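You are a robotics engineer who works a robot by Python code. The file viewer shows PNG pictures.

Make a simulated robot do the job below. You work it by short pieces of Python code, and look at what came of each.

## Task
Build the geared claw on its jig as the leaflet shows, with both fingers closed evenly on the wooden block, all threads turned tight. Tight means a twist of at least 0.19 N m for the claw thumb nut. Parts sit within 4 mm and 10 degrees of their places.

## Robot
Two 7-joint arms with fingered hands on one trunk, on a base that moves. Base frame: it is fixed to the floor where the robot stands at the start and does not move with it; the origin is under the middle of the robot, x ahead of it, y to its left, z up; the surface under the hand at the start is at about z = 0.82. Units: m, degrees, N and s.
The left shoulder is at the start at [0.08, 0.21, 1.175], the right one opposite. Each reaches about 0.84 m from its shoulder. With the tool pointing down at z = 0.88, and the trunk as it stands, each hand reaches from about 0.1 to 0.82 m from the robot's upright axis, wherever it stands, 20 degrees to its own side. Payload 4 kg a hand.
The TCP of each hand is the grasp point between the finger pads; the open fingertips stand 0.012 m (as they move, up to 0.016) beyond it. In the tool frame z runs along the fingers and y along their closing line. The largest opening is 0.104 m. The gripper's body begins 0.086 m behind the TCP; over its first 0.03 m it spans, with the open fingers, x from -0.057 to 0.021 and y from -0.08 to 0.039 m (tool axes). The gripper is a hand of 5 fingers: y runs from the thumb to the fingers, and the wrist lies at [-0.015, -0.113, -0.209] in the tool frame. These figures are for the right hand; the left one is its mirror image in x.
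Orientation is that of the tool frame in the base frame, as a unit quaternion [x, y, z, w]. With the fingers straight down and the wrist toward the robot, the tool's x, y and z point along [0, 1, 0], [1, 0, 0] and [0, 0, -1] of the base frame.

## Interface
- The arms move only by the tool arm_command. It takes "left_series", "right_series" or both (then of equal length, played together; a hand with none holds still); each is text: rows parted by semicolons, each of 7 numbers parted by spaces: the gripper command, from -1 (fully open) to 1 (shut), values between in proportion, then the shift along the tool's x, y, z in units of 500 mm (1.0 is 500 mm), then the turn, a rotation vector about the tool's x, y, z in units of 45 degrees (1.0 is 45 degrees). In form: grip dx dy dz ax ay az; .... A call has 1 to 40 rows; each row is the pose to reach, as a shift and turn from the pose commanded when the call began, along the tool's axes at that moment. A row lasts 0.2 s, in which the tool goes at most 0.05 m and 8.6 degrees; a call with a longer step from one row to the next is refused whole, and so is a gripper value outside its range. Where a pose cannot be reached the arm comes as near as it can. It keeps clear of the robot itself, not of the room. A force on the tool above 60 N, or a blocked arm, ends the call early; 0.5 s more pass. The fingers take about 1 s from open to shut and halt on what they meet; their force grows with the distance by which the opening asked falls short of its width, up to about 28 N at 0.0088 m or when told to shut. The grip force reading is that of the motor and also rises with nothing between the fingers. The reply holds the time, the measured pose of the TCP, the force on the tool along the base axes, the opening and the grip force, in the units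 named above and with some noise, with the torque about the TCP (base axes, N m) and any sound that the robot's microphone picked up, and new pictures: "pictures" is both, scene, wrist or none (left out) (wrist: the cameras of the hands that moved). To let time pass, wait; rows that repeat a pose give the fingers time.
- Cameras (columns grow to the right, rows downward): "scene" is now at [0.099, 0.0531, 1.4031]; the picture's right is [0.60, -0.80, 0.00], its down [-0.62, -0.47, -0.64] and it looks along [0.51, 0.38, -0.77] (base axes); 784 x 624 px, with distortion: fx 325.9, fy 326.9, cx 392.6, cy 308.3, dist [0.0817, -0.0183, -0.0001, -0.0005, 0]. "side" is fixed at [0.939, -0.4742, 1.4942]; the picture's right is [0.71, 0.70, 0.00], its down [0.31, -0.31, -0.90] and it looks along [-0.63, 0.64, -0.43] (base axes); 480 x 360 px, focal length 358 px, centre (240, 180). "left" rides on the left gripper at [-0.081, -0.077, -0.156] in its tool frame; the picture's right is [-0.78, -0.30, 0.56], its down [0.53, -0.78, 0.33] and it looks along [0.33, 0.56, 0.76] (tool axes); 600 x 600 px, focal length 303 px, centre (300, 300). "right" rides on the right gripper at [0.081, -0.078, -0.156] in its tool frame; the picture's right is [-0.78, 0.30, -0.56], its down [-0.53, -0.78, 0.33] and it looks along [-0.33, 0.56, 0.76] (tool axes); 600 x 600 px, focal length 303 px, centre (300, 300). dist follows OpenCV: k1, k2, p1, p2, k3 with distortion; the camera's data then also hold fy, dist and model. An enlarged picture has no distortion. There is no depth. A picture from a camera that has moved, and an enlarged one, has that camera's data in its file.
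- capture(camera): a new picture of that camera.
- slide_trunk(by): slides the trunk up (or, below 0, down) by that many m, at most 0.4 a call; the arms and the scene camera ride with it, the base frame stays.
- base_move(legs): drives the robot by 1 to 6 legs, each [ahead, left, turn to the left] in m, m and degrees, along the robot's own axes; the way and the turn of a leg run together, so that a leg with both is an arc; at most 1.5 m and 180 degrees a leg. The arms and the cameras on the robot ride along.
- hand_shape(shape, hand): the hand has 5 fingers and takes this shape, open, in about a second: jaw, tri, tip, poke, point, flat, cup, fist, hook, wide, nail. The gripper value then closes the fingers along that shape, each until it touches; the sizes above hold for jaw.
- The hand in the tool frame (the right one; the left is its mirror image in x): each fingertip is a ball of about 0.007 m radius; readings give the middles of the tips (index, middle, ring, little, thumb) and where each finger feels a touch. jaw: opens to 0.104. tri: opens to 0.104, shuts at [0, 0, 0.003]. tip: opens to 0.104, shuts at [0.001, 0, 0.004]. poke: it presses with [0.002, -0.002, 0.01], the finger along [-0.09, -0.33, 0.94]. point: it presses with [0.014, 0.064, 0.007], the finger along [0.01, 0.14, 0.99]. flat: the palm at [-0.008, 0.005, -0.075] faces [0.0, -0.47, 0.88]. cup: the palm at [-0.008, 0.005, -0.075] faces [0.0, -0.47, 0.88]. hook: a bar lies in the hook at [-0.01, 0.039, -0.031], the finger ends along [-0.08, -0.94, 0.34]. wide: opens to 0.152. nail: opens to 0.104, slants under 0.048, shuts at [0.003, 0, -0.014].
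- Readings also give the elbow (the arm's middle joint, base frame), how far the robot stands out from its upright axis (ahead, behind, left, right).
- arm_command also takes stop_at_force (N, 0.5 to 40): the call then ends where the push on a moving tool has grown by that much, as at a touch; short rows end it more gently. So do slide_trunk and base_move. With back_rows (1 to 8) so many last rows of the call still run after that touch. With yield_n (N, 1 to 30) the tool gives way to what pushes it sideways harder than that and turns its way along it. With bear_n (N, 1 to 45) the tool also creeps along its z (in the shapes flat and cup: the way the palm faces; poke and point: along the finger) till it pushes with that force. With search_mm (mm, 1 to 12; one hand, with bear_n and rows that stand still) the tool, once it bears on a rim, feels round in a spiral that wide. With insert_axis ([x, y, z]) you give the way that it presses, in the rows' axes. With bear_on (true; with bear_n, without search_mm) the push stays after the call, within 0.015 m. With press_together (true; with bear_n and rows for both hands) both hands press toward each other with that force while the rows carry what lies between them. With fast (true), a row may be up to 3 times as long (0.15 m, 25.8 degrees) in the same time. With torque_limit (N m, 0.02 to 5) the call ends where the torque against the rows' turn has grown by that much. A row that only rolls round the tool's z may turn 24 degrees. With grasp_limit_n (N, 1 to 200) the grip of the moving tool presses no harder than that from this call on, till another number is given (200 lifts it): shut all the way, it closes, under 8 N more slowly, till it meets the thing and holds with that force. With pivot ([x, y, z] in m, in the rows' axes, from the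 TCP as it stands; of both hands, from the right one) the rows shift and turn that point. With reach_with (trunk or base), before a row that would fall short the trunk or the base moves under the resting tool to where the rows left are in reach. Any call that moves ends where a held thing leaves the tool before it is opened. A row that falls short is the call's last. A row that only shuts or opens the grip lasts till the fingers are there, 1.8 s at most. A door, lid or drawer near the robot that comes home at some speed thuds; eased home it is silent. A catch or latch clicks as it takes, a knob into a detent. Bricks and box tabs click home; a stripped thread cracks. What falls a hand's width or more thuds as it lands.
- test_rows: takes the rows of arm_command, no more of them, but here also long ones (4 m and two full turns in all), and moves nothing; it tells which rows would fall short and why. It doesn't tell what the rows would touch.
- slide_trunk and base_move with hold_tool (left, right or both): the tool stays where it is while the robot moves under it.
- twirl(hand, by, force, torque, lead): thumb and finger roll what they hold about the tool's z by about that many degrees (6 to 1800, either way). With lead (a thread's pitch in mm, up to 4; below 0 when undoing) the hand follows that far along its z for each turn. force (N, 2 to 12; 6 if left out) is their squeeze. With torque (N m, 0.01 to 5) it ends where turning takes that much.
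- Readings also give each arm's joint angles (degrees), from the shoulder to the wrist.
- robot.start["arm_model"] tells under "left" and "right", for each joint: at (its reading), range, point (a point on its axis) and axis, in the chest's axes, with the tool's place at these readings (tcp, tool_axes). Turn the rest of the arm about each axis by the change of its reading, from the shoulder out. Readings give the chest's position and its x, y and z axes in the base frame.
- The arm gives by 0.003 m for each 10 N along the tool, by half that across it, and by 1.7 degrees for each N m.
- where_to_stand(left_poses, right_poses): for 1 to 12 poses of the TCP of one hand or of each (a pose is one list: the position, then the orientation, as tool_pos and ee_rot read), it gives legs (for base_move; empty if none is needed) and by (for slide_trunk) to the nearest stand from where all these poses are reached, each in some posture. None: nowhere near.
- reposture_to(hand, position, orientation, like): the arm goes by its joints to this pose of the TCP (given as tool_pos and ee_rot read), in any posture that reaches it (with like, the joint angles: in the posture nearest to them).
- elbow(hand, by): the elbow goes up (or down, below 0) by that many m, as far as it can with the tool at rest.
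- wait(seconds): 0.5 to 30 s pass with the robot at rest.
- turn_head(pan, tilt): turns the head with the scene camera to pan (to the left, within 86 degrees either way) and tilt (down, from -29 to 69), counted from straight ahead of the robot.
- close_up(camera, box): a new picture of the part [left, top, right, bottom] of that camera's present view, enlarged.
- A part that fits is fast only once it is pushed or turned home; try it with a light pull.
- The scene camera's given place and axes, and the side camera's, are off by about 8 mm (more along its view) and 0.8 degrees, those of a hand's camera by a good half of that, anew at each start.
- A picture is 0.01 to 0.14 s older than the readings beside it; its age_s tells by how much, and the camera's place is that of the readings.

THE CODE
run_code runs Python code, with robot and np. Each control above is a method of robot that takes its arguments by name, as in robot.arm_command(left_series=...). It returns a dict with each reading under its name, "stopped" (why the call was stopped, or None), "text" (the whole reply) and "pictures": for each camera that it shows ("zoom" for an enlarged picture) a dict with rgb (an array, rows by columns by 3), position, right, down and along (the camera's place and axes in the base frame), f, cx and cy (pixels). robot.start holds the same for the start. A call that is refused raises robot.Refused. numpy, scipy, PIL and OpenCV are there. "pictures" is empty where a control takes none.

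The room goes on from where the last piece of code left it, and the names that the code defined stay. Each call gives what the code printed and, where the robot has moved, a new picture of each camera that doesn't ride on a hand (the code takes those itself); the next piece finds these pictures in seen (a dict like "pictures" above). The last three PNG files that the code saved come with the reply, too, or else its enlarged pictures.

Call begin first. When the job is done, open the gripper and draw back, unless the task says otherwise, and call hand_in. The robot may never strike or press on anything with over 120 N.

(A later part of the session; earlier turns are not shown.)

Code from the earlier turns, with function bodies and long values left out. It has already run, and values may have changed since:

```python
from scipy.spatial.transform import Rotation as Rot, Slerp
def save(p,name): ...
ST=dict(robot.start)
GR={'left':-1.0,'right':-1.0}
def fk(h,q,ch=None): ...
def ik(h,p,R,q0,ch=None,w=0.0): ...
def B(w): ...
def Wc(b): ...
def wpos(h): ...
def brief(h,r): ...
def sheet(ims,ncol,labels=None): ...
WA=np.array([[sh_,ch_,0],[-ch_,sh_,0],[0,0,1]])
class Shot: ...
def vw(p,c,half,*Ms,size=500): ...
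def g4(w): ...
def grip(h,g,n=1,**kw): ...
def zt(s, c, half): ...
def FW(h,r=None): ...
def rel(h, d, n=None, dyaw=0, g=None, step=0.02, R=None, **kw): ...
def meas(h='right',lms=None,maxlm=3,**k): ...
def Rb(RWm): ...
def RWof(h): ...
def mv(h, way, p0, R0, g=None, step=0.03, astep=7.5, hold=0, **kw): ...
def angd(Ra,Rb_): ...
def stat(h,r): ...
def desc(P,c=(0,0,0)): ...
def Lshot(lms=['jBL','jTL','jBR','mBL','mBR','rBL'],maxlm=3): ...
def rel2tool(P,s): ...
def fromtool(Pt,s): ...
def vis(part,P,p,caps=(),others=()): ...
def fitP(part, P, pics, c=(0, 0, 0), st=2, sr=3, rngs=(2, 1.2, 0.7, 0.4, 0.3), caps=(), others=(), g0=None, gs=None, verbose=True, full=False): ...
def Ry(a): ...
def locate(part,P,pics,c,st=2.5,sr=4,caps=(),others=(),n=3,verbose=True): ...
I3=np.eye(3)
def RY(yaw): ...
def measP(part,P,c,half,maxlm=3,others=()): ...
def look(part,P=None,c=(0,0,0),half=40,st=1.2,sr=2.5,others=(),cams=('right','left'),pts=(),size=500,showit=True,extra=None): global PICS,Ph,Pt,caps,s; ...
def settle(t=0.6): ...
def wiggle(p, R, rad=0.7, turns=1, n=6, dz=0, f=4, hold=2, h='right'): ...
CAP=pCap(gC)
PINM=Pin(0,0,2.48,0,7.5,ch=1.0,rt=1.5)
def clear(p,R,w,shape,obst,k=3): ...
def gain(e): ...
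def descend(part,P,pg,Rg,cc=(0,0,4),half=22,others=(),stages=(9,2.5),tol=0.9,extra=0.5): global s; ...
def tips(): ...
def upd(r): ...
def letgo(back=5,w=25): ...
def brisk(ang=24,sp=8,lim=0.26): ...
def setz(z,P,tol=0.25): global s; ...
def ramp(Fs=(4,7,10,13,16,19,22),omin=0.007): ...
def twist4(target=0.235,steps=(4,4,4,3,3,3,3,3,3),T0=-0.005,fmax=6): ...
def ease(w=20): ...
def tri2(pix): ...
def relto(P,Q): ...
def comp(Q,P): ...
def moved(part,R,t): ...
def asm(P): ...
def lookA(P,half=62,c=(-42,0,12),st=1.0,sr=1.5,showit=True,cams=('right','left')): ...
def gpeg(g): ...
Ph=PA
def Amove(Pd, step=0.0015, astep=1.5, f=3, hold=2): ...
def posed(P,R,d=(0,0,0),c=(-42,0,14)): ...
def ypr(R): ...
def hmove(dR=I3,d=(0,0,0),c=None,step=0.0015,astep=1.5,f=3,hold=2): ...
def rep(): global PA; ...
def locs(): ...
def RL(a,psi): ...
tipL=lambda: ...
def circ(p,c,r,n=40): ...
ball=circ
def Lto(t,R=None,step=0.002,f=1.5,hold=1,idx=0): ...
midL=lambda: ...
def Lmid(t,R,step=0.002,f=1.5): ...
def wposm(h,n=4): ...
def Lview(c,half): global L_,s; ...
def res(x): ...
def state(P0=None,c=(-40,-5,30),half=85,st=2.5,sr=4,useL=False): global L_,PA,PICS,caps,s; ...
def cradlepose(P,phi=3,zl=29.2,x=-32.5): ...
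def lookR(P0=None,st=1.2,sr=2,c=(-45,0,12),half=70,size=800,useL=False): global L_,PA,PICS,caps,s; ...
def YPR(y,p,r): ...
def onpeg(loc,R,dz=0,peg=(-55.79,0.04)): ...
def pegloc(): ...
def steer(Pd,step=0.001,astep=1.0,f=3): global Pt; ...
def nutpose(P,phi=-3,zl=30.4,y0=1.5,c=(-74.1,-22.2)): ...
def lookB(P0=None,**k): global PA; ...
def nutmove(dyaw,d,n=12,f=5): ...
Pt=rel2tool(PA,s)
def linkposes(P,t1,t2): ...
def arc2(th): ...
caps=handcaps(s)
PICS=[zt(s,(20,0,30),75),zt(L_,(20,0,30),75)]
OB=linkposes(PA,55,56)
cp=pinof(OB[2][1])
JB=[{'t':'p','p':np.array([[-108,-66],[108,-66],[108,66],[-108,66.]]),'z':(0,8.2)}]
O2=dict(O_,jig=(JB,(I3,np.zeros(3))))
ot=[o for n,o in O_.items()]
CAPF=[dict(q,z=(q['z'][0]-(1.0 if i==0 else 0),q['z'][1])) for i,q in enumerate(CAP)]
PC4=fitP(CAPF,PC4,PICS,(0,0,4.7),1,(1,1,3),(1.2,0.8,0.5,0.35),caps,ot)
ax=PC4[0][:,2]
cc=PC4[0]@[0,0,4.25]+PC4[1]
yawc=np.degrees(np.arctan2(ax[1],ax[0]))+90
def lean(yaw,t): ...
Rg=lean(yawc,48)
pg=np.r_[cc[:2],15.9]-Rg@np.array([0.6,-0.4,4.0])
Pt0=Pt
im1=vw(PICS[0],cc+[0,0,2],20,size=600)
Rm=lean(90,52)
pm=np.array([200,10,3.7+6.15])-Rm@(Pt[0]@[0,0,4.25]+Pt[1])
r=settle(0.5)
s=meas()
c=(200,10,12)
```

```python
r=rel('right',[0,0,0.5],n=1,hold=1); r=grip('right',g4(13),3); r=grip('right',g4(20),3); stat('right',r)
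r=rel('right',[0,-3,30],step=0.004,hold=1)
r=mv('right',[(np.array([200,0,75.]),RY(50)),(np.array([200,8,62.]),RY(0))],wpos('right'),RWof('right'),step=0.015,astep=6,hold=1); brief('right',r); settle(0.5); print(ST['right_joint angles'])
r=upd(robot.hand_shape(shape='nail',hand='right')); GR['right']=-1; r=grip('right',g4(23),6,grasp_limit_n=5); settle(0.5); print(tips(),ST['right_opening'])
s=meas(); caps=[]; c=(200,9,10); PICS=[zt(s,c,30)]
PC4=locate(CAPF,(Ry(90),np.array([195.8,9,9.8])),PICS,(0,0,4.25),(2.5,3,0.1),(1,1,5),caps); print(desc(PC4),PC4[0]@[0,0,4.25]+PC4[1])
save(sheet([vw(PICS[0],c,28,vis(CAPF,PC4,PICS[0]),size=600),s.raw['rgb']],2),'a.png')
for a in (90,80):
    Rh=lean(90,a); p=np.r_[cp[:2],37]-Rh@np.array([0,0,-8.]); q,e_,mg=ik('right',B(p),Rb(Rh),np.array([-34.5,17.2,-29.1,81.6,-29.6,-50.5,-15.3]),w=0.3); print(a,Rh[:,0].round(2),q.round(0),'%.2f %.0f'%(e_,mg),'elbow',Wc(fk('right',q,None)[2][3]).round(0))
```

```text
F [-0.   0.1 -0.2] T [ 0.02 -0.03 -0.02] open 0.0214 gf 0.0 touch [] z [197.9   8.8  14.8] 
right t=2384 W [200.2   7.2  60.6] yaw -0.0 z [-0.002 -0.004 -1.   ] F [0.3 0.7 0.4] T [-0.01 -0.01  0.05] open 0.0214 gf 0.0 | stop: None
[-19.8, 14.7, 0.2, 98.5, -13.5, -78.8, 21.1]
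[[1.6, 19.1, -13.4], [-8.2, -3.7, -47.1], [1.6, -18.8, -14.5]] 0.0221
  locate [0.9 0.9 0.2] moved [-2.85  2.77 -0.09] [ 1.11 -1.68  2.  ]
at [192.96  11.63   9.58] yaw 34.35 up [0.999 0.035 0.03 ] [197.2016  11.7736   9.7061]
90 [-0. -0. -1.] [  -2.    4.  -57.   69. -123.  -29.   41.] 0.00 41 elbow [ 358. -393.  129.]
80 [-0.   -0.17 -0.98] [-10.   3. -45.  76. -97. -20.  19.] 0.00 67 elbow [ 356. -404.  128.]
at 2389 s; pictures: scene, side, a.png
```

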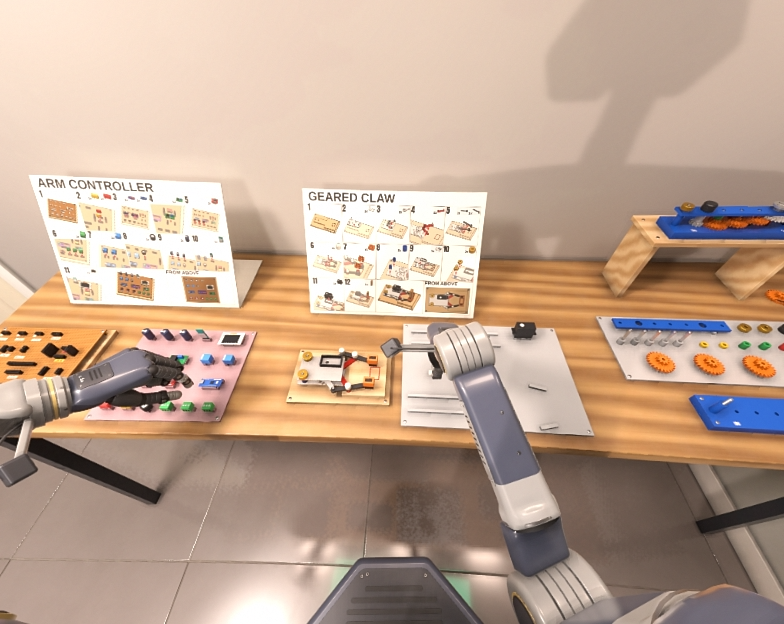

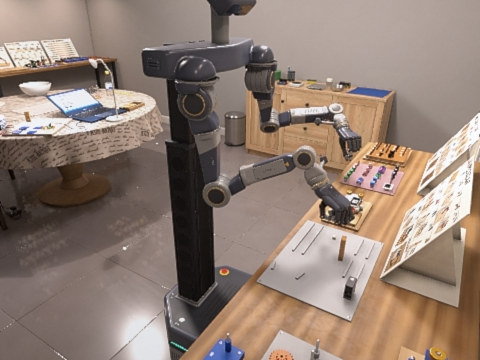

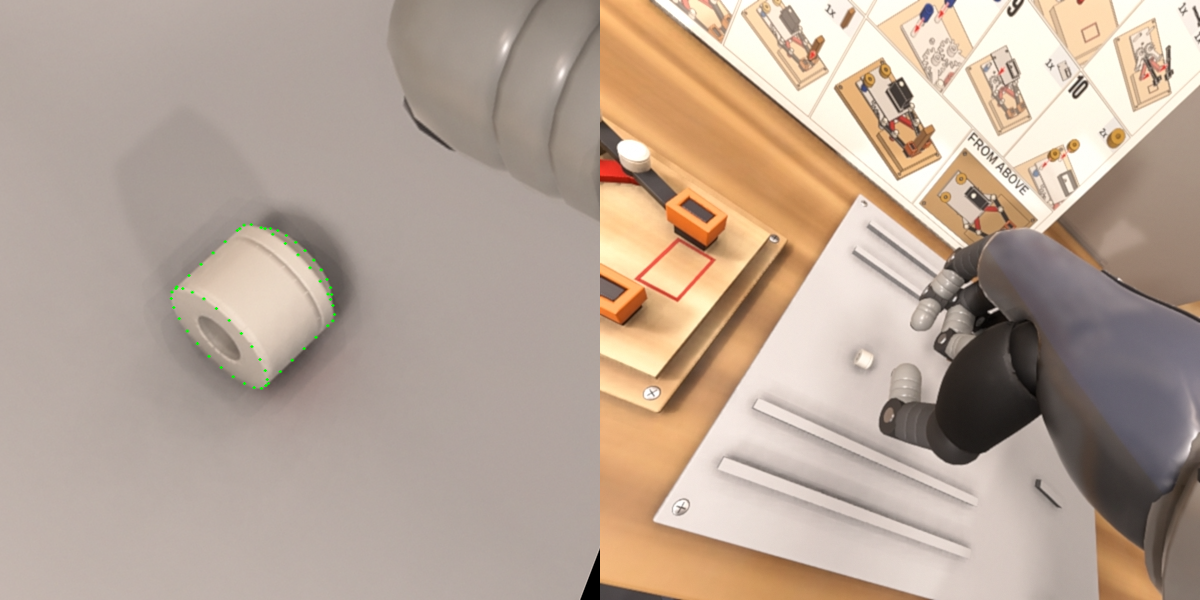

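```python
r=grip('right',g4(12),4); settle(0.5); print(tips(),ST['right_opening']); s=meas(); c=s.p+s.Rt@np.array([1.6,0,-14])
L_=Lshot(); pL=zt(L_,c,45); pR=zt(s,c,35)
f=np.array(ST['right_fingertips'])*1000
X=lambda p_:np.vstack([ball(p_,s.p+s.Rt@f[i],7) for i in (0,4)])
z=robot.close_up(camera='side',box=[322,212,352,236])['pictures']['zoom']
save(sheet([vw(pL,c,32,X(pL),size=700),vw(pR,c,32,X(pR),size=700)],2),'a.png'); save(z,'b.png'); print(Wc(pL['position']),c)
```

```text
[[3.2, 13.1, -14.1], [-8.2, -3.7, -47.1], [3.5, -15.3, -15.1]] 0.0125
[-302.6187 -241.2692  210.5365] [198.6868   7.1431  74.3166]
at 2391 s; pictures: scene, side, a.png, b.png
```

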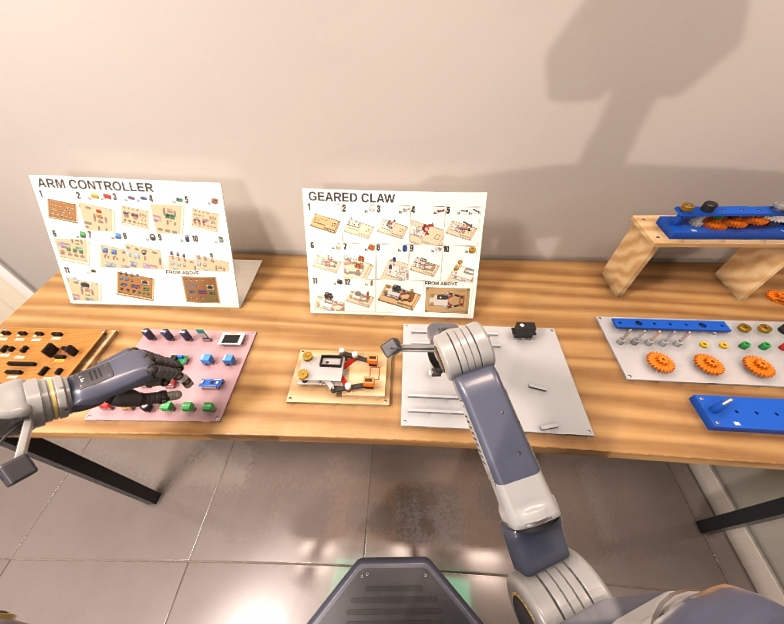

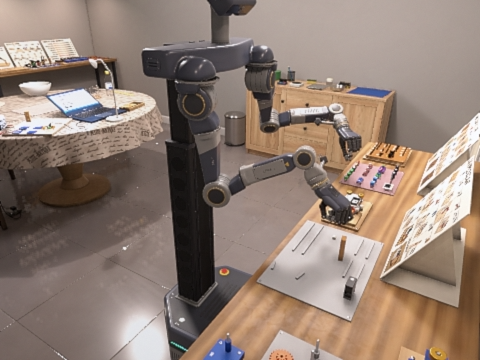

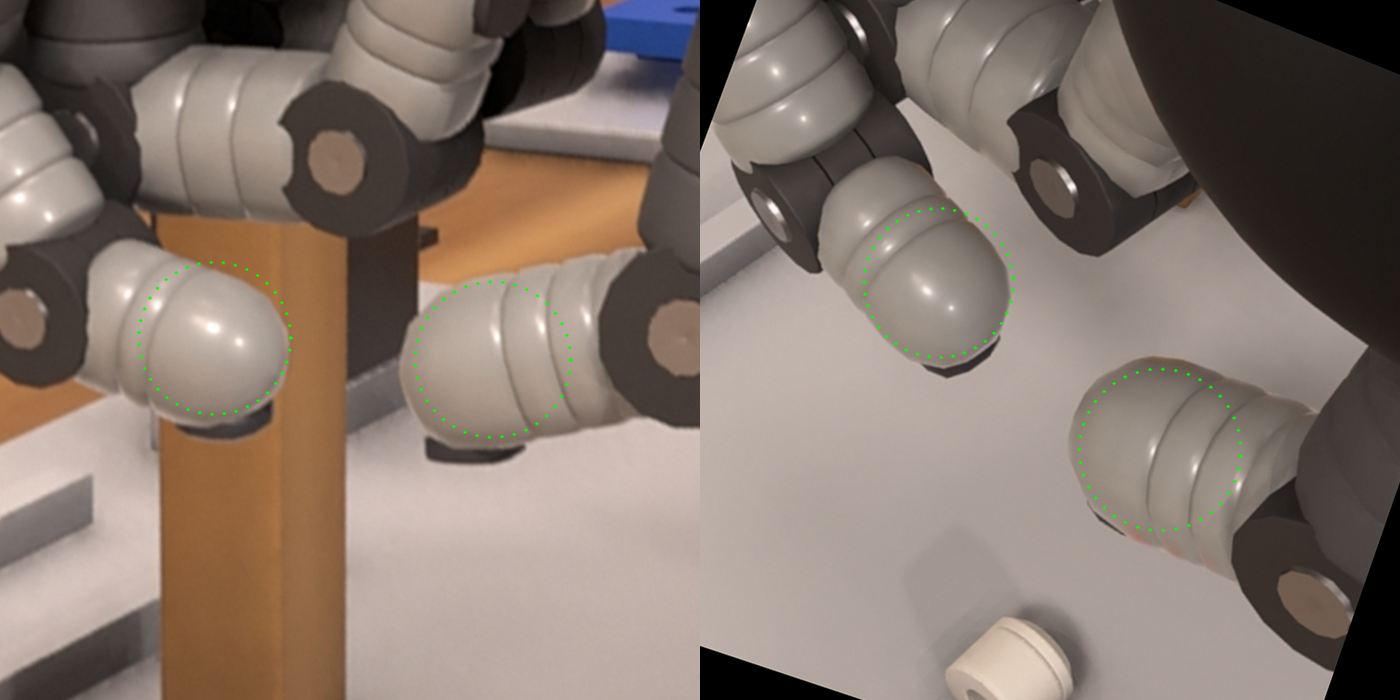

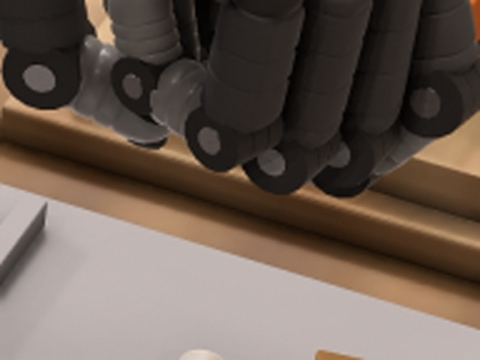

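```python
def handcaps(s,_old=globals().get('_handcaps0',handcaps)):
    if ST['right_shape']!='nail': return _old(s)
    f=np.array(ST['right_fingertips'])*1000; W=lambda v:s.p+s.Rt@np.array(v,float); i,t=f[0],f[4]
    C=[(i,i+[0,16,-5],7.6),(i+[0,16,-5],i+[0,26,-28],8.8),(t,t+[0,-20,-3],8.6),(t+[0,-20,-3],t+[0,-22,-40],10.5),([0,-38,-62],[-5,-45,-100],19)]
    return [(W(a),W(b),r) for a,b,r in C]
ax=PC4[0][:,2]; Rg=RY(np.degrees(np.arctan2(ax[1],ax[0]))); gp=PC4[0]@[0,0,4.4]+PC4[1]; pg=np.r_[gp[:2],15.9]-Rg@np.array([3.3,-1.1,-14.6]); print(pg.round(1))
r=grip('right',g4(22),3)
r=mv('right',[(pg+[0,0,18],Rg)],s.p,s.Rt,step=0.006,hold=1); settle(0.5); s=measP(CAPF,PC4,(0,0,4),22); print((s.p-pg).round(2))
descend(CAPF,PC4,pg,Rg,stages=(9,3),extra=0); r=settle(0.5); stat('right',r)
save(sheet([vw(zt(s,gp,30),gp+[0,0,3],26,size=600),vw(zt(Lshot(),gp,40),gp+[0,0,3],26,size=600)],2),'a.png')
```

```text
[200.6  13.    1.3]
  measP ['jBR', 'mBL', 'rBR'] part seen off by [ 0.01 -0.    0.01] score 0.90
[-0.11 -0.27 18.6 ]
  measP ['jBR', 'mBL', 'rBR'] part seen off by [-0.01 -0.    0.  ] score 0.90
   at [0.18 0.28 8.68]
  measP ['jBR', 'mBL', 'rBR'] part seen off by [-0.03 -0.03 -0.02] score 0.90
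   at [0.27 0.23 3.  ]
  F [-0.4  0.2  0. ] T [-0.    0.03  0.01] open 0.0211 gf 0.1 touch [] z [199.7  12.5   1.1] 
  measP ['jBR', 'mBL', 'rBR'] part seen off by [-0.09 -0.05 -0.07] score 0.87
   at [-0.97  0.58 -0.3 ]
  F [-0.4 -0.1  0. ] T [-0.01  0.    0.03] open 0.0211 gf 0.1 touch [] z [199.8  12.5   1.2]
at 2400 s; pictures: scene, side, a.png
```

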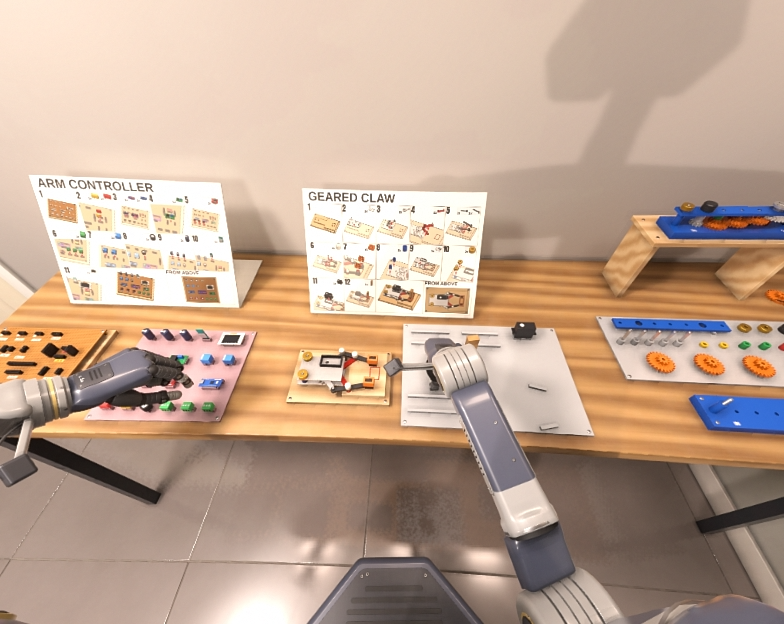

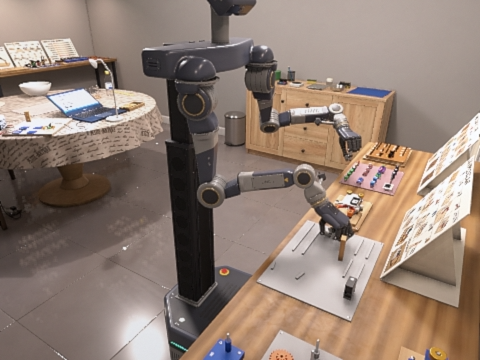

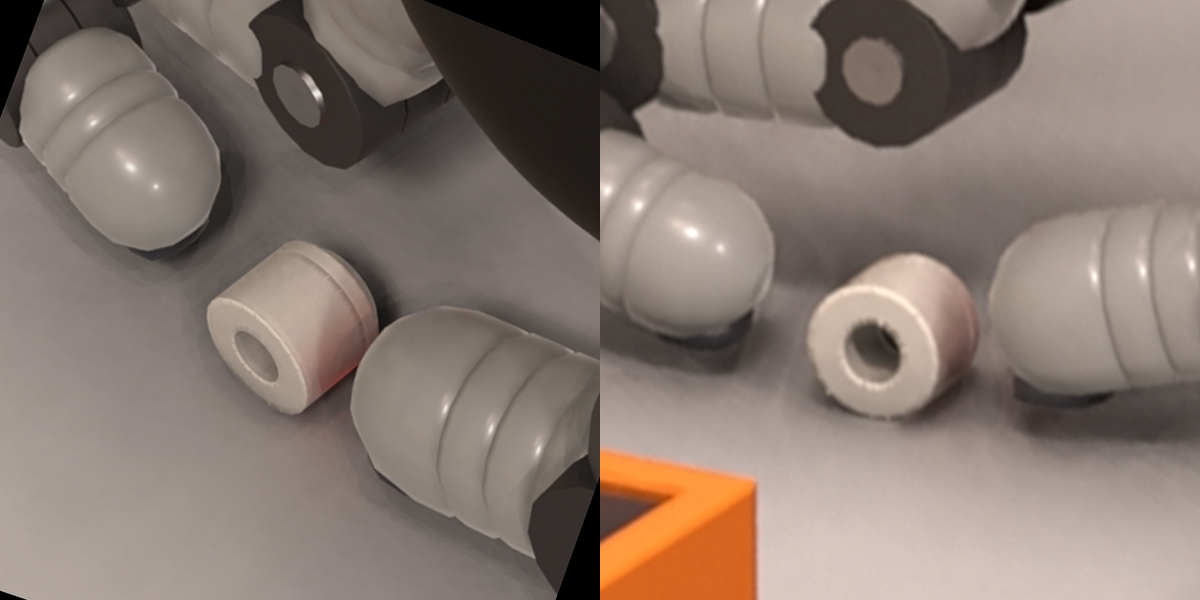

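```python
r=rel('right',[0.7,-0.3,0],n=1,hold=2); settle(0.5)
r=grip('right',g4(2),7,grasp_limit_n=4); stat('right',r); print(tips())
s=meas(); im1=vw(zt(Lshot(),gp,40),gp+[0,0,3],24,size=500)
r=rel('right',[0,0,5],n=8,hold=1); r=settle(0.5); stat('right',r); print(tips())
look(CAPF,(PC4[0],PC4[1]+[0,0,4]),(0,0,4),24,st=1.5,sr=5,showit=False); Pt0=Pt; im2=vw(PICS[1],gp+[0,0,6],24,size=500)
r=rel('right',[0,0,0.01],n=1,hold=15); stat('right',r)
look(CAPF,None,(0,0,4),24,st=0.8,sr=3,showit=False); print((Pt[1]-Pt0[1]).round(2),(Pt[0][:,2]-Pt0[0][:,2]).round(3))
save(sheet([im1,im2,vw(PICS[1],gp+[0,0,6],24,size=500),vw(PICS[0],gp+[0,0,6],24,vis(CAPF,Ph,PICS[0],caps),size=500)],4),'a.png')
```

```text
F [0.3 0.2 0.5] T [ 0.    0.02 -0.02] open 0.006 gf 4.5 touch [(0, [0.7, 3.9, -7.4]), (4, [0.7, -7.9, -9.3])] z [200.1  13.2   1.5] 
[[4.2, 9.1, -12.8], [-8.1, -3.2, -55.2], [2.6, -13.2, -15.2]]
  F [0.3 0.1 0.1] T [-0.03 -0.01  0.02] open 0.0058 gf 3.9 touch [(0, [1.2, 4.1, -7.6]), (4, [1.4, -7.8, -8.9])] z [201.6  12.1   5.2] 
[[4.2, 9.1, -12.8], [-8.1, -3.2, -55.2], [2.3, -13.8, -15.4]]
  locate [0.82 0.82 0.46] moved [ 0.51 -2.05 -0.98] [ 2.9  -1.18  2.18]
  ['jBR', 'mBL', 'rBR'] in tool [ 4.28 -2.75 -7.14] [-0.998  0.035 -0.057] | W at [193.48   9.43  12.51] yaw 56.37 up [0.996 0.07  0.053]
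  F [-0.1 -0.1 -0. ] T [-0.02 -0.01 -0.03] open 0.0058 gf 3.9 touch [(0, [0.7, 4.1, -8.1]), (4, [1.6, -8.3, -8.8])] z [201.6  12.1   5.1] 
  locate [0.82 0.82 0.81] moved [ 0.01  0.02 -0.04] [4.89 0.44 0.24]
  ['jBR', 'mBL', 'rBR'] in tool [ 4.26 -2.73 -7.1 ] [-0.998  0.035 -0.055] | W at [193.49   9.45  12.46] yaw 75.78 up [0.996 0.07  0.051]
[-0.01  0.02  0.04] [-0.    -0.     0.002]
at 2409 s; pictures: scene, side, a.png
```

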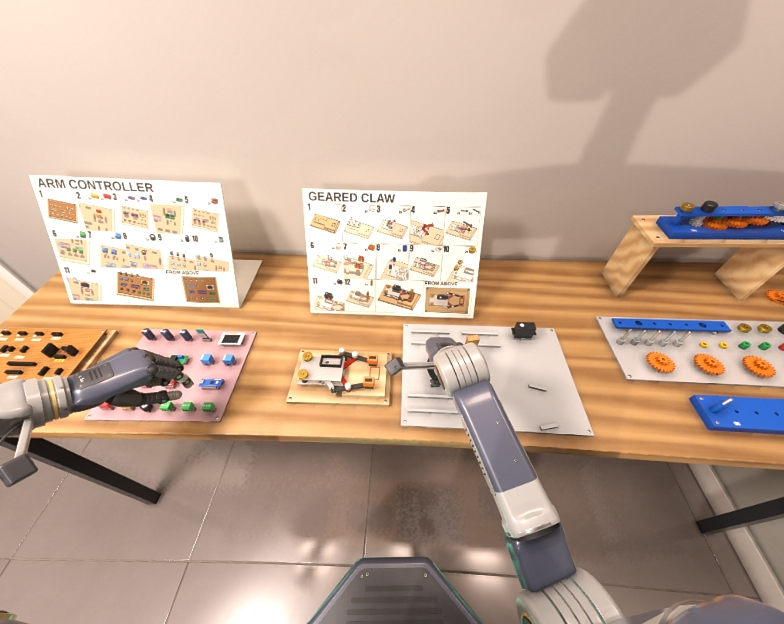

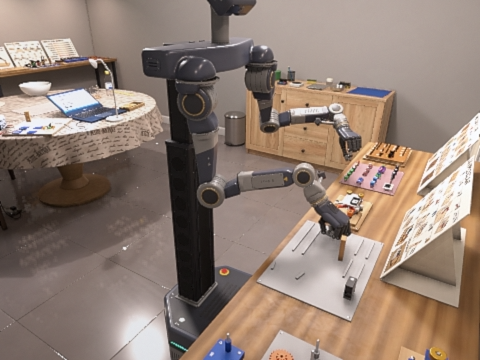

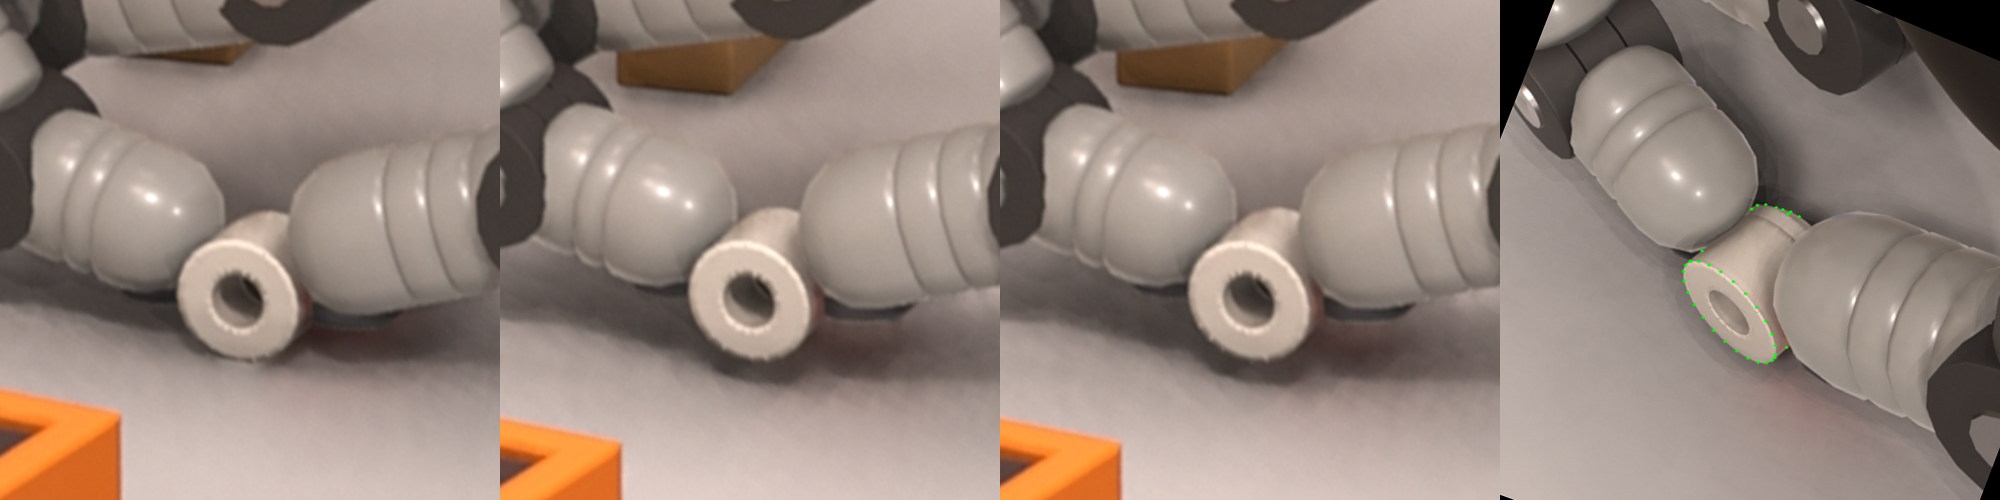

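```python
u=Pt[0][:,2]; R0=lean(75,90); v=R0@u; axr=np.cross(v,[0,0,1]); Rh=Rot.from_rotvec(axr/np.linalg.norm(axr)*np.arccos(v[2])).as_matrix()@R0; print((Rh@u).round(3),Rh.round(2))
capat=lambda q,R=None:(np.array(q,float)-(Rh if R is None else R)@Pt[1])
r=mv('right',[(s.p+[0,0,25],s.Rt),(s.p+[0,-5,60],s.Rt),(np.array([175,-25,78.]),RY(75))],s.p,s.Rt,step=0.008,astep=5,hold=1); stat('right',r); print(ST['right_joint angles'])
p1=capat([120,-60,95]); r=mv('right',[(np.array([150,-45,92.]),lean(75,45)),(p1,Rh)],wpos('right'),RWof('right'),step=0.012,astep=4,hold=1); stat('right',r); print(ST['right_joint angles'],Wc(ST['right_elbow']).round(0))
r=mv('right',[(capat([cp[0],cp[1]-8,80]),Rh),(capat([cp[0],cp[1],52]),Rh)],wpos('right'),RWof('right'),step=0.008,hold=1); stat('right',r); print(ST['right_joint angles']); settle(0.6)
c=np.r_[cp[:2],46]; L_=Lshot(); sR=Shot('right',pin=False)
save(sheet([vw(zt(L_,c,50),c,46,size=600),vw(zt(sR,c,50),c,46,size=600)],2),'a.png'); z=robot.close_up(camera='side',box=[320,185,365,219])['pictures']['zoom']; save(z,'b.png')
```

```text
[0. 0. 1.] [[-0.05 -0.97  0.26]
 [-0.04  0.26  0.96]
 [-1.    0.04 -0.06]]
  F [0.1 0.5 0.3] T [-0.01  0.02  0.  ] open 0.0058 gf 4.0 touch [(0, [1.0, 4.2, -7.3]), (4, [0.8, -7.7, -7.2])] z [174.5 -24.3  79.9] 
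[-4.9, 24.0, -0.3, 90.3, 33.9, -96.4, -57.3]
  F [-0.3 -0.7 -0.4] T [ 0.01 -0.02  0.  ] open 0.0058 gf 3.7 touch [(0, [0.2, 4.1, -7.8]), (4, [0.8, -7.7, -8.0])] z [118.8 -52.5 100.9] 
[-8.9, -17.6, -29.9, 97.1, -117.1, -20.8, 23.4] [ 373. -509.  147.]
  F [0.3 0.1 0.6] T [ 0.05 -0.    0.03] open 0.0057 gf 3.8 touch [(0, [0.3, 3.9, -6.6]), (4, [0.6, -8.1, -8.2])] z [ -8.2 -39.1  61.2] 
[-17.1, 13.5, -58.3, 69.0, -86.8, -53.6, 19.2]
at 2424 s; pictures: scene, side, a.png, b.png
```

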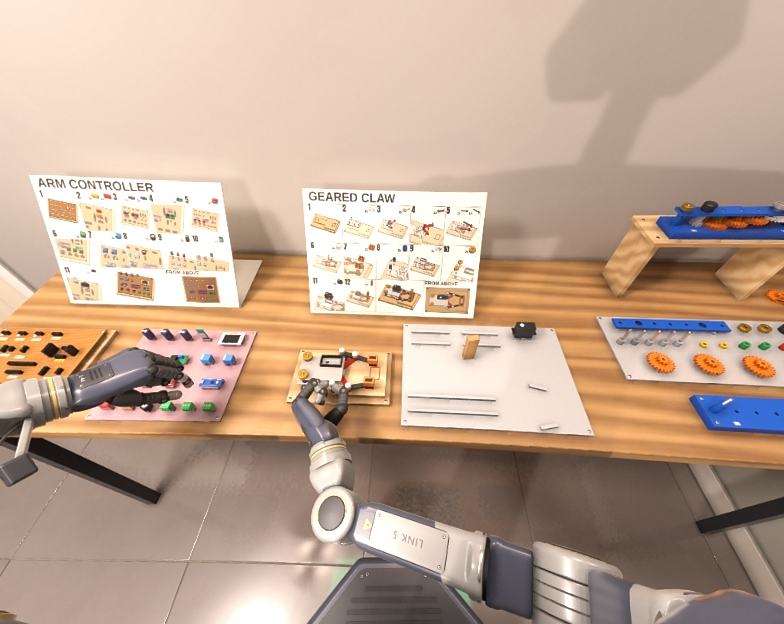

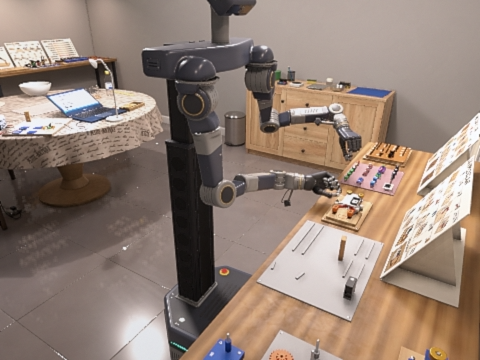

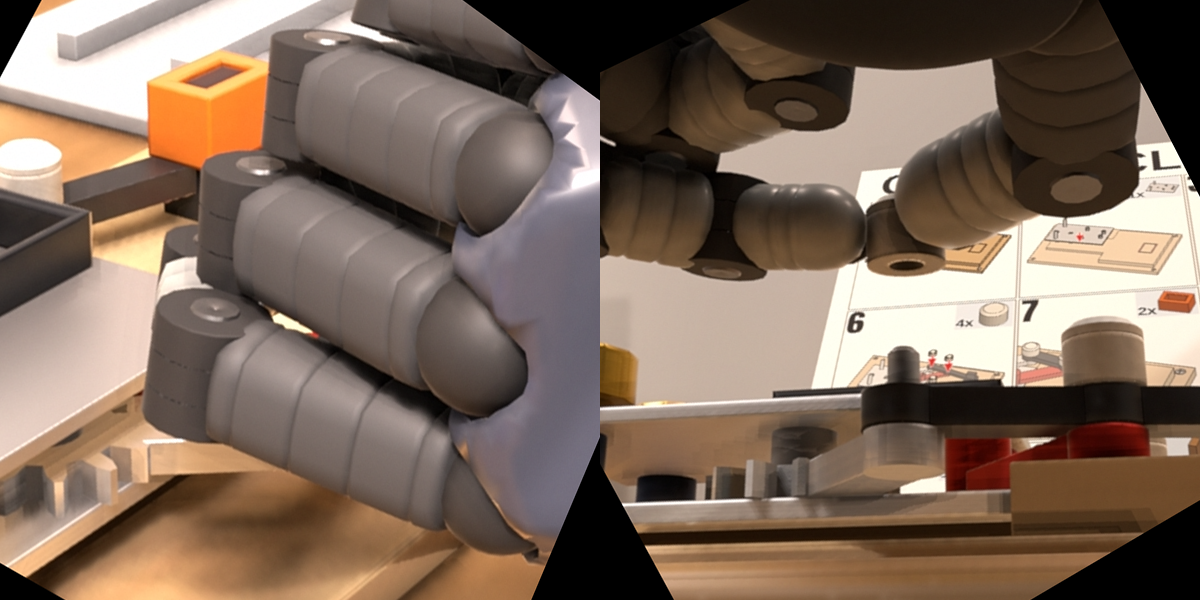

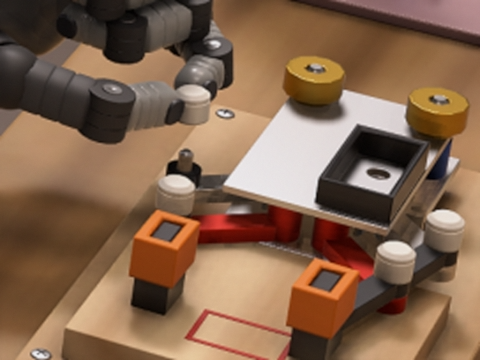

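```python
def shiftcam(p,d): q=dict(p); q['position']=np.array(p['position'])-WA@np.array(d,float)/1000; return q
def ray(p,u,v): d=np.array(p['along'])+np.array(p['right'])*(u-p['cx'])/p['f']+np.array(p['down'])*(v-p['cy'])/p['f']; return WA.T@(d/np.linalg.norm(d))
z={k:(np.array(v) if k!='f' and k not in('cx','cy') else v) for k,v in z.items() if k in('rgb','position','right','down','along','f','cx','cy')}
o_=Wc(z['position']); d_=ray(z,186,153); top=np.r_[cp[:2],38.4]; dS=o_+d_*np.dot(top-o_,d_)-top; print(o_.round(0),dS.round(1))
PINX=[dict(q) for q in PINM]+[{'t':'c','c':np.array([0.,0.]),'r':6.0,'z':(-5.5,-0.1)}]
cp=np.r_[cp[:2],31.1]
def sidepic():
    z=robot.close_up(camera='side',box=[320,190,356,217])['pictures']['zoom']; return shiftcam({k:(np.array(v) if k not in('f','cx','cy') else v) for k,v in z.items() if k in('rgb','position','right','down','along','f','cx','cy')},dS)
def capoff(zc,show=True):
    global s,Ph,PICS
    s=Shot('right',pin=False); s.p,s.Rt=s.tool(); caps=handcaps(s); Pk=fromtool(Pt,s); ps=[zt(s,np.r_[cp[:2],42],30),sidepic()]; PICS=[]
    for p_ in ps:
        part=PINX+[dict(q,c=OB[9][1][1][:2]-cp[:2],z=(q['z'][0]+1.3,q['z'][1]+1.3)) for q in CAPF]
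        Q=locate(part,(I3,cp),[p_],(0,0,3),1.0,0.001,caps,[(CAPF,Pk)],verbose=False); d=Q[1]-cp; v=cp-Wc(p_['position']); v/=np.linalg.norm(v); d-=v*(d@v)
        Q=fitP(PINX,(I3,cp+d),[p_],(0,0,3),0.4,0,(0.8,0.5,0.35),caps,[(CAPF,Pk),OB[9]],verbose=False); d2=Q[1]-cp; d2-=v*(d2@v); PICS.append(shiftcam(p_,d2)); print('   cam shift',d.round(2),d2.round(2))
    Ph=locate(CAPF,Pk,PICS,(0,0,4),1.2,(2,2,0.001),caps); e=Ph[1]-cp; print('  cap - pin',e.round(2),'up',Ph[0][:,2].round(3),'kin',(Pk[1]-cp).round(2))
    c=np.r_[cp[:2],max(40,(Ph[1][2]+36)/2)]
    if show: save(sheet([vw(p_,c,20,vis(CAPF,Ph,p_,caps),vis(PINX,(I3,cp),p_,caps,[(CAPF,Ph)]),size=650) for p_ in PICS],2),'a.png')
    return e
e=capoff(52)
```

```text
[1179.  247.  672.] [ 3.9 -2.2 -6.2]
   cam shift [ 0.47  0.18 -0.29] [ 0.43  0.17 -0.31]
   cam shift [-0.48  0.33  0.73] [-0.45  0.15  0.75]
  locate [0.74 0.74 0.73] moved [ 0.21  0.   -0.11] [ 3.78  0.41 -0.  ]
  cap - pin [ 0.64 -0.1  21.77] up [ 0.004 -0.066  0.998] kin [ 0.46 -0.36 21.86]
at 2424 s; pictures: a.png
```

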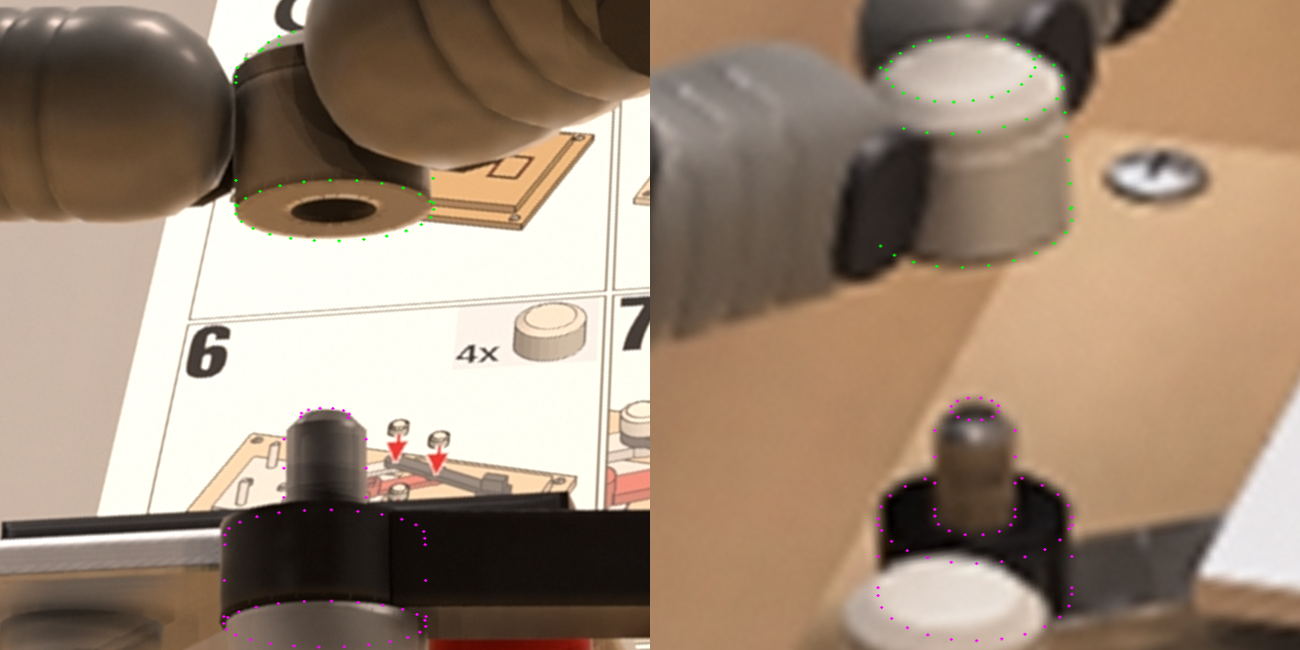

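```python
def capto(z,e,lev=True,step=0.0015,f=2):
    u=Ph[0][:,2]; axr=np.cross(u,[0,0,1]); Rl=Rot.from_rotvec(axr/np.linalg.norm(axr)*np.arccos(u[2])).as_matrix() if lev else I3
    t=np.r_[Ph[1][:2]-gain(e),z]; p=t+Rl@(s.p-Ph[1])
    r=mv('right',[(p,Rl@s.Rt)],s.p,s.Rt,step=step,astep=1,hold=2,stop_at_force=f); r=settle(0.6); stat('right',r)
Pt=rel2tool(Ph,s); capto(42.5,e); e=capoff(42)
```

```text
F [-0.1 -0.3 -0.4] T [ 0.02 -0.03  0.02] open 0.0057 gf 4.3 touch [(0, [-0.8, 4.0, -6.6]), (4, [1.3, -8.0, -9.2])] z [ -8.7 -38.4  50.4] 
   cam shift [-0.22 -0.06  0.08] [-0.26 -0.07  0.07]
   cam shift [-0.48  0.29  0.75] [-0.45  0.12  0.77]
  locate [0.71 0.71 0.7 ] moved [ 0.57  0.85 -0.2 ] [-0.02  0.26 -0.  ]
  cap - pin [-0.54 -0.   11.33] up [0.006 0.001 1.   ] kin [-1.09 -0.85 11.53]
at 2427 s; pictures: scene, side, a.png
```

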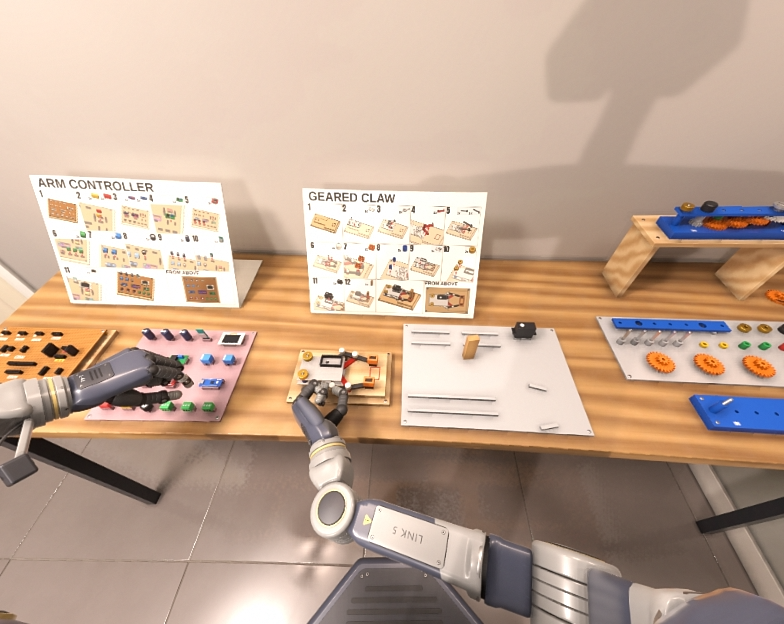

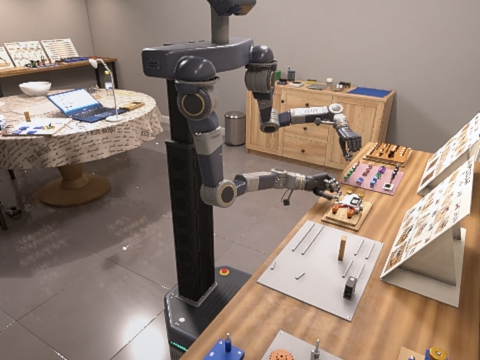

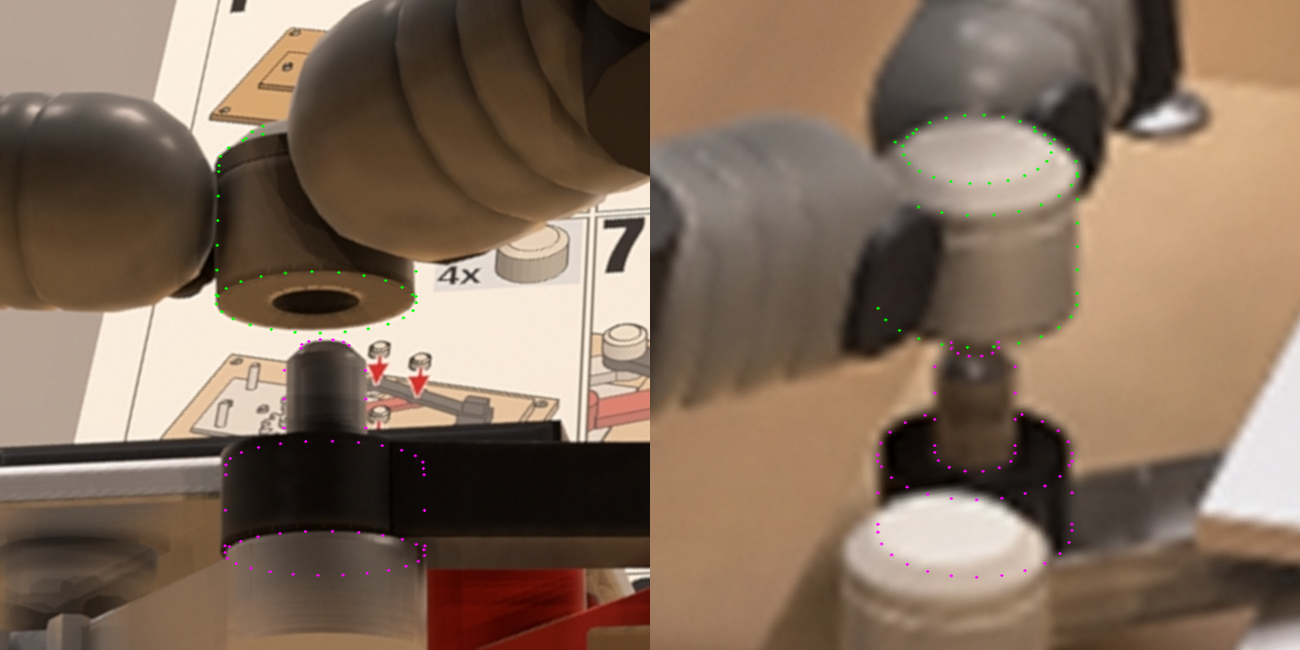

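```python
Pt=rel2tool(Ph,s); wiggle(s.p+np.r_[-gain(e),38.2-Ph[1][2]],s.Rt,0.35,1,dz=1.8,f=2.5); r=settle(0.5); stat('right',r); e=capoff(37)
```

```text
F [-0.1 -0.5  0.2] T [-0.   -0.01 -0.01] open 0.0057 gf 4.2 touch [(0, [-0.3, 3.9, -6.9]), (4, [0.9, -8.1, -9.7])] z [ -5.8 -37.9  44. ] 
  F [ 0.3 -0.2 -0. ] T [-0.   -0.02 -0.01] open 0.0057 gf 4.1 touch [(0, [0.0, 4.5, -6.4]), (4, [0.7, -8.9, -9.8])] z [ -5.8 -37.9  44.1] 
   cam shift [ 0.7  -0.34  1.63] [ 0.66 -0.34  1.6 ]
   cam shift [-0.32  0.47  0.37] [-0.18  0.13  0.27]
  locate [0.66 0.65 0.65] moved [-0.96  0.56 -1.26] [ 0.13 -1.18  0.  ]
  cap - pin [0.49 0.27 4.74] up [-0.017 -0.004  1.   ] kin [ 1.37 -0.3   5.99]
at 2431 s; pictures: scene, side, a.png
```

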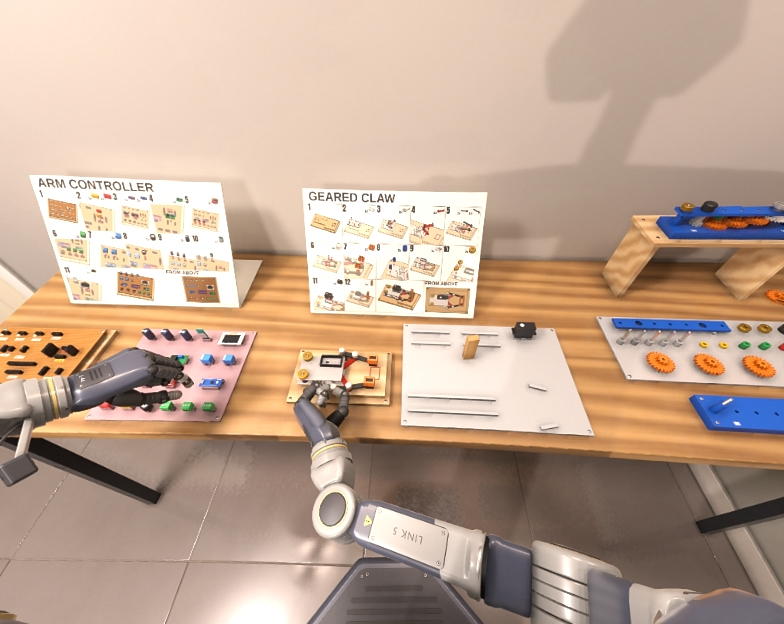

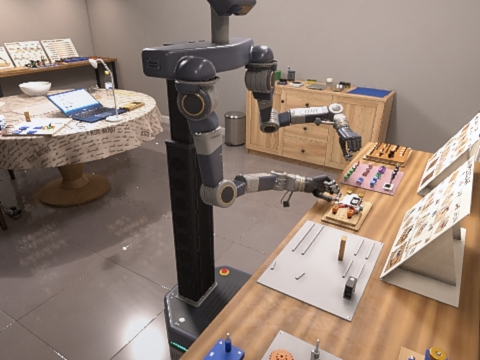

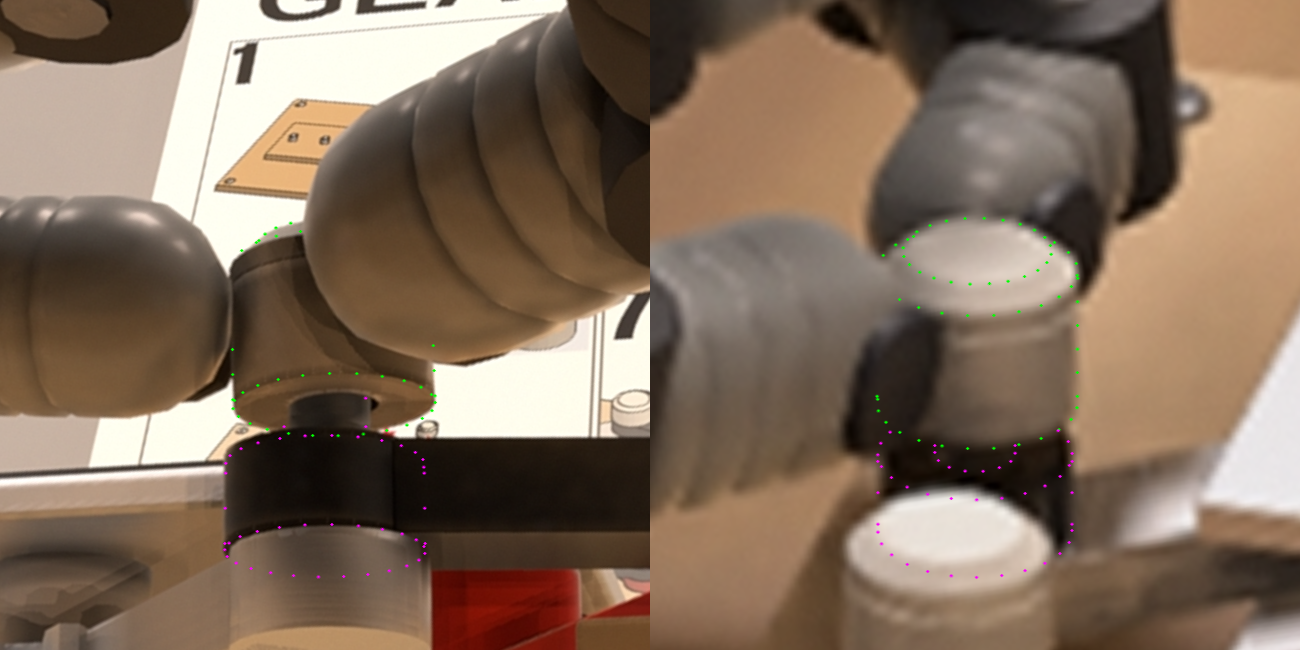

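```python
r=rel('right',[-0.3,-0.1,-2.6],step=0.0005,hold=2,stop_at_force=2); r=settle(0.5); stat('right',r); e=capoff(34)
r=grip('right',g4(10),3); r=grip('right',g4(20),4); stat('right',r); print(tips())
d=-RWof('right')[:,2]; r=rel('right',[d[0]*10,d[1]*10,2],step=0.002,hold=1); r=rel('right',[d[0]*22,d[1]*22,14],step=0.005,hold=1); settle(0.5)
p_=sidepic(); sR=Shot('right',pin=False); c=np.r_[cp[:2],36]; save(sheet([vw(zt(sR,c,45),c+[10,0,0],32,size=650),vw(p_,c,30,size=650)],2),'b.png')
```

```text
F [0.4 0.2 0.2] T [0. 0. 0.] open 0.0057 gf 4.4 touch [(0, [-0.4, 4.1, -7.1]), (4, [1.0, -7.7, -8.7])] z [ -7.  -38.2  40.8] 
   cam shift [0.85 0.1  0.22] [0.77 0.1  0.16]
   cam shift [-0.34  0.5   0.4 ] [-0.29  0.23  0.42]
  locate [0.65 0.64 0.64] moved [-0.85 -0.69 -0.23] [ 0.23 -1.52 -0.02]
  cap - pin [-0.07 -0.15  2.05] up [-0.023 -0.007  1.   ] kin [0.67 0.52 2.28]
  F [ 0.3 -0.  -0. ] T [-0.03  0.02  0.03] open 0.0193 gf 0.1 touch [] z [ -7.  -38.2  40.8] 
[[2.0, 16.6, -12.4], [-7.5, -2.9, -46.6], [1.8, -17.7, -15.4]]
at 2440 s; pictures: scene, side, a.png, b.png
```

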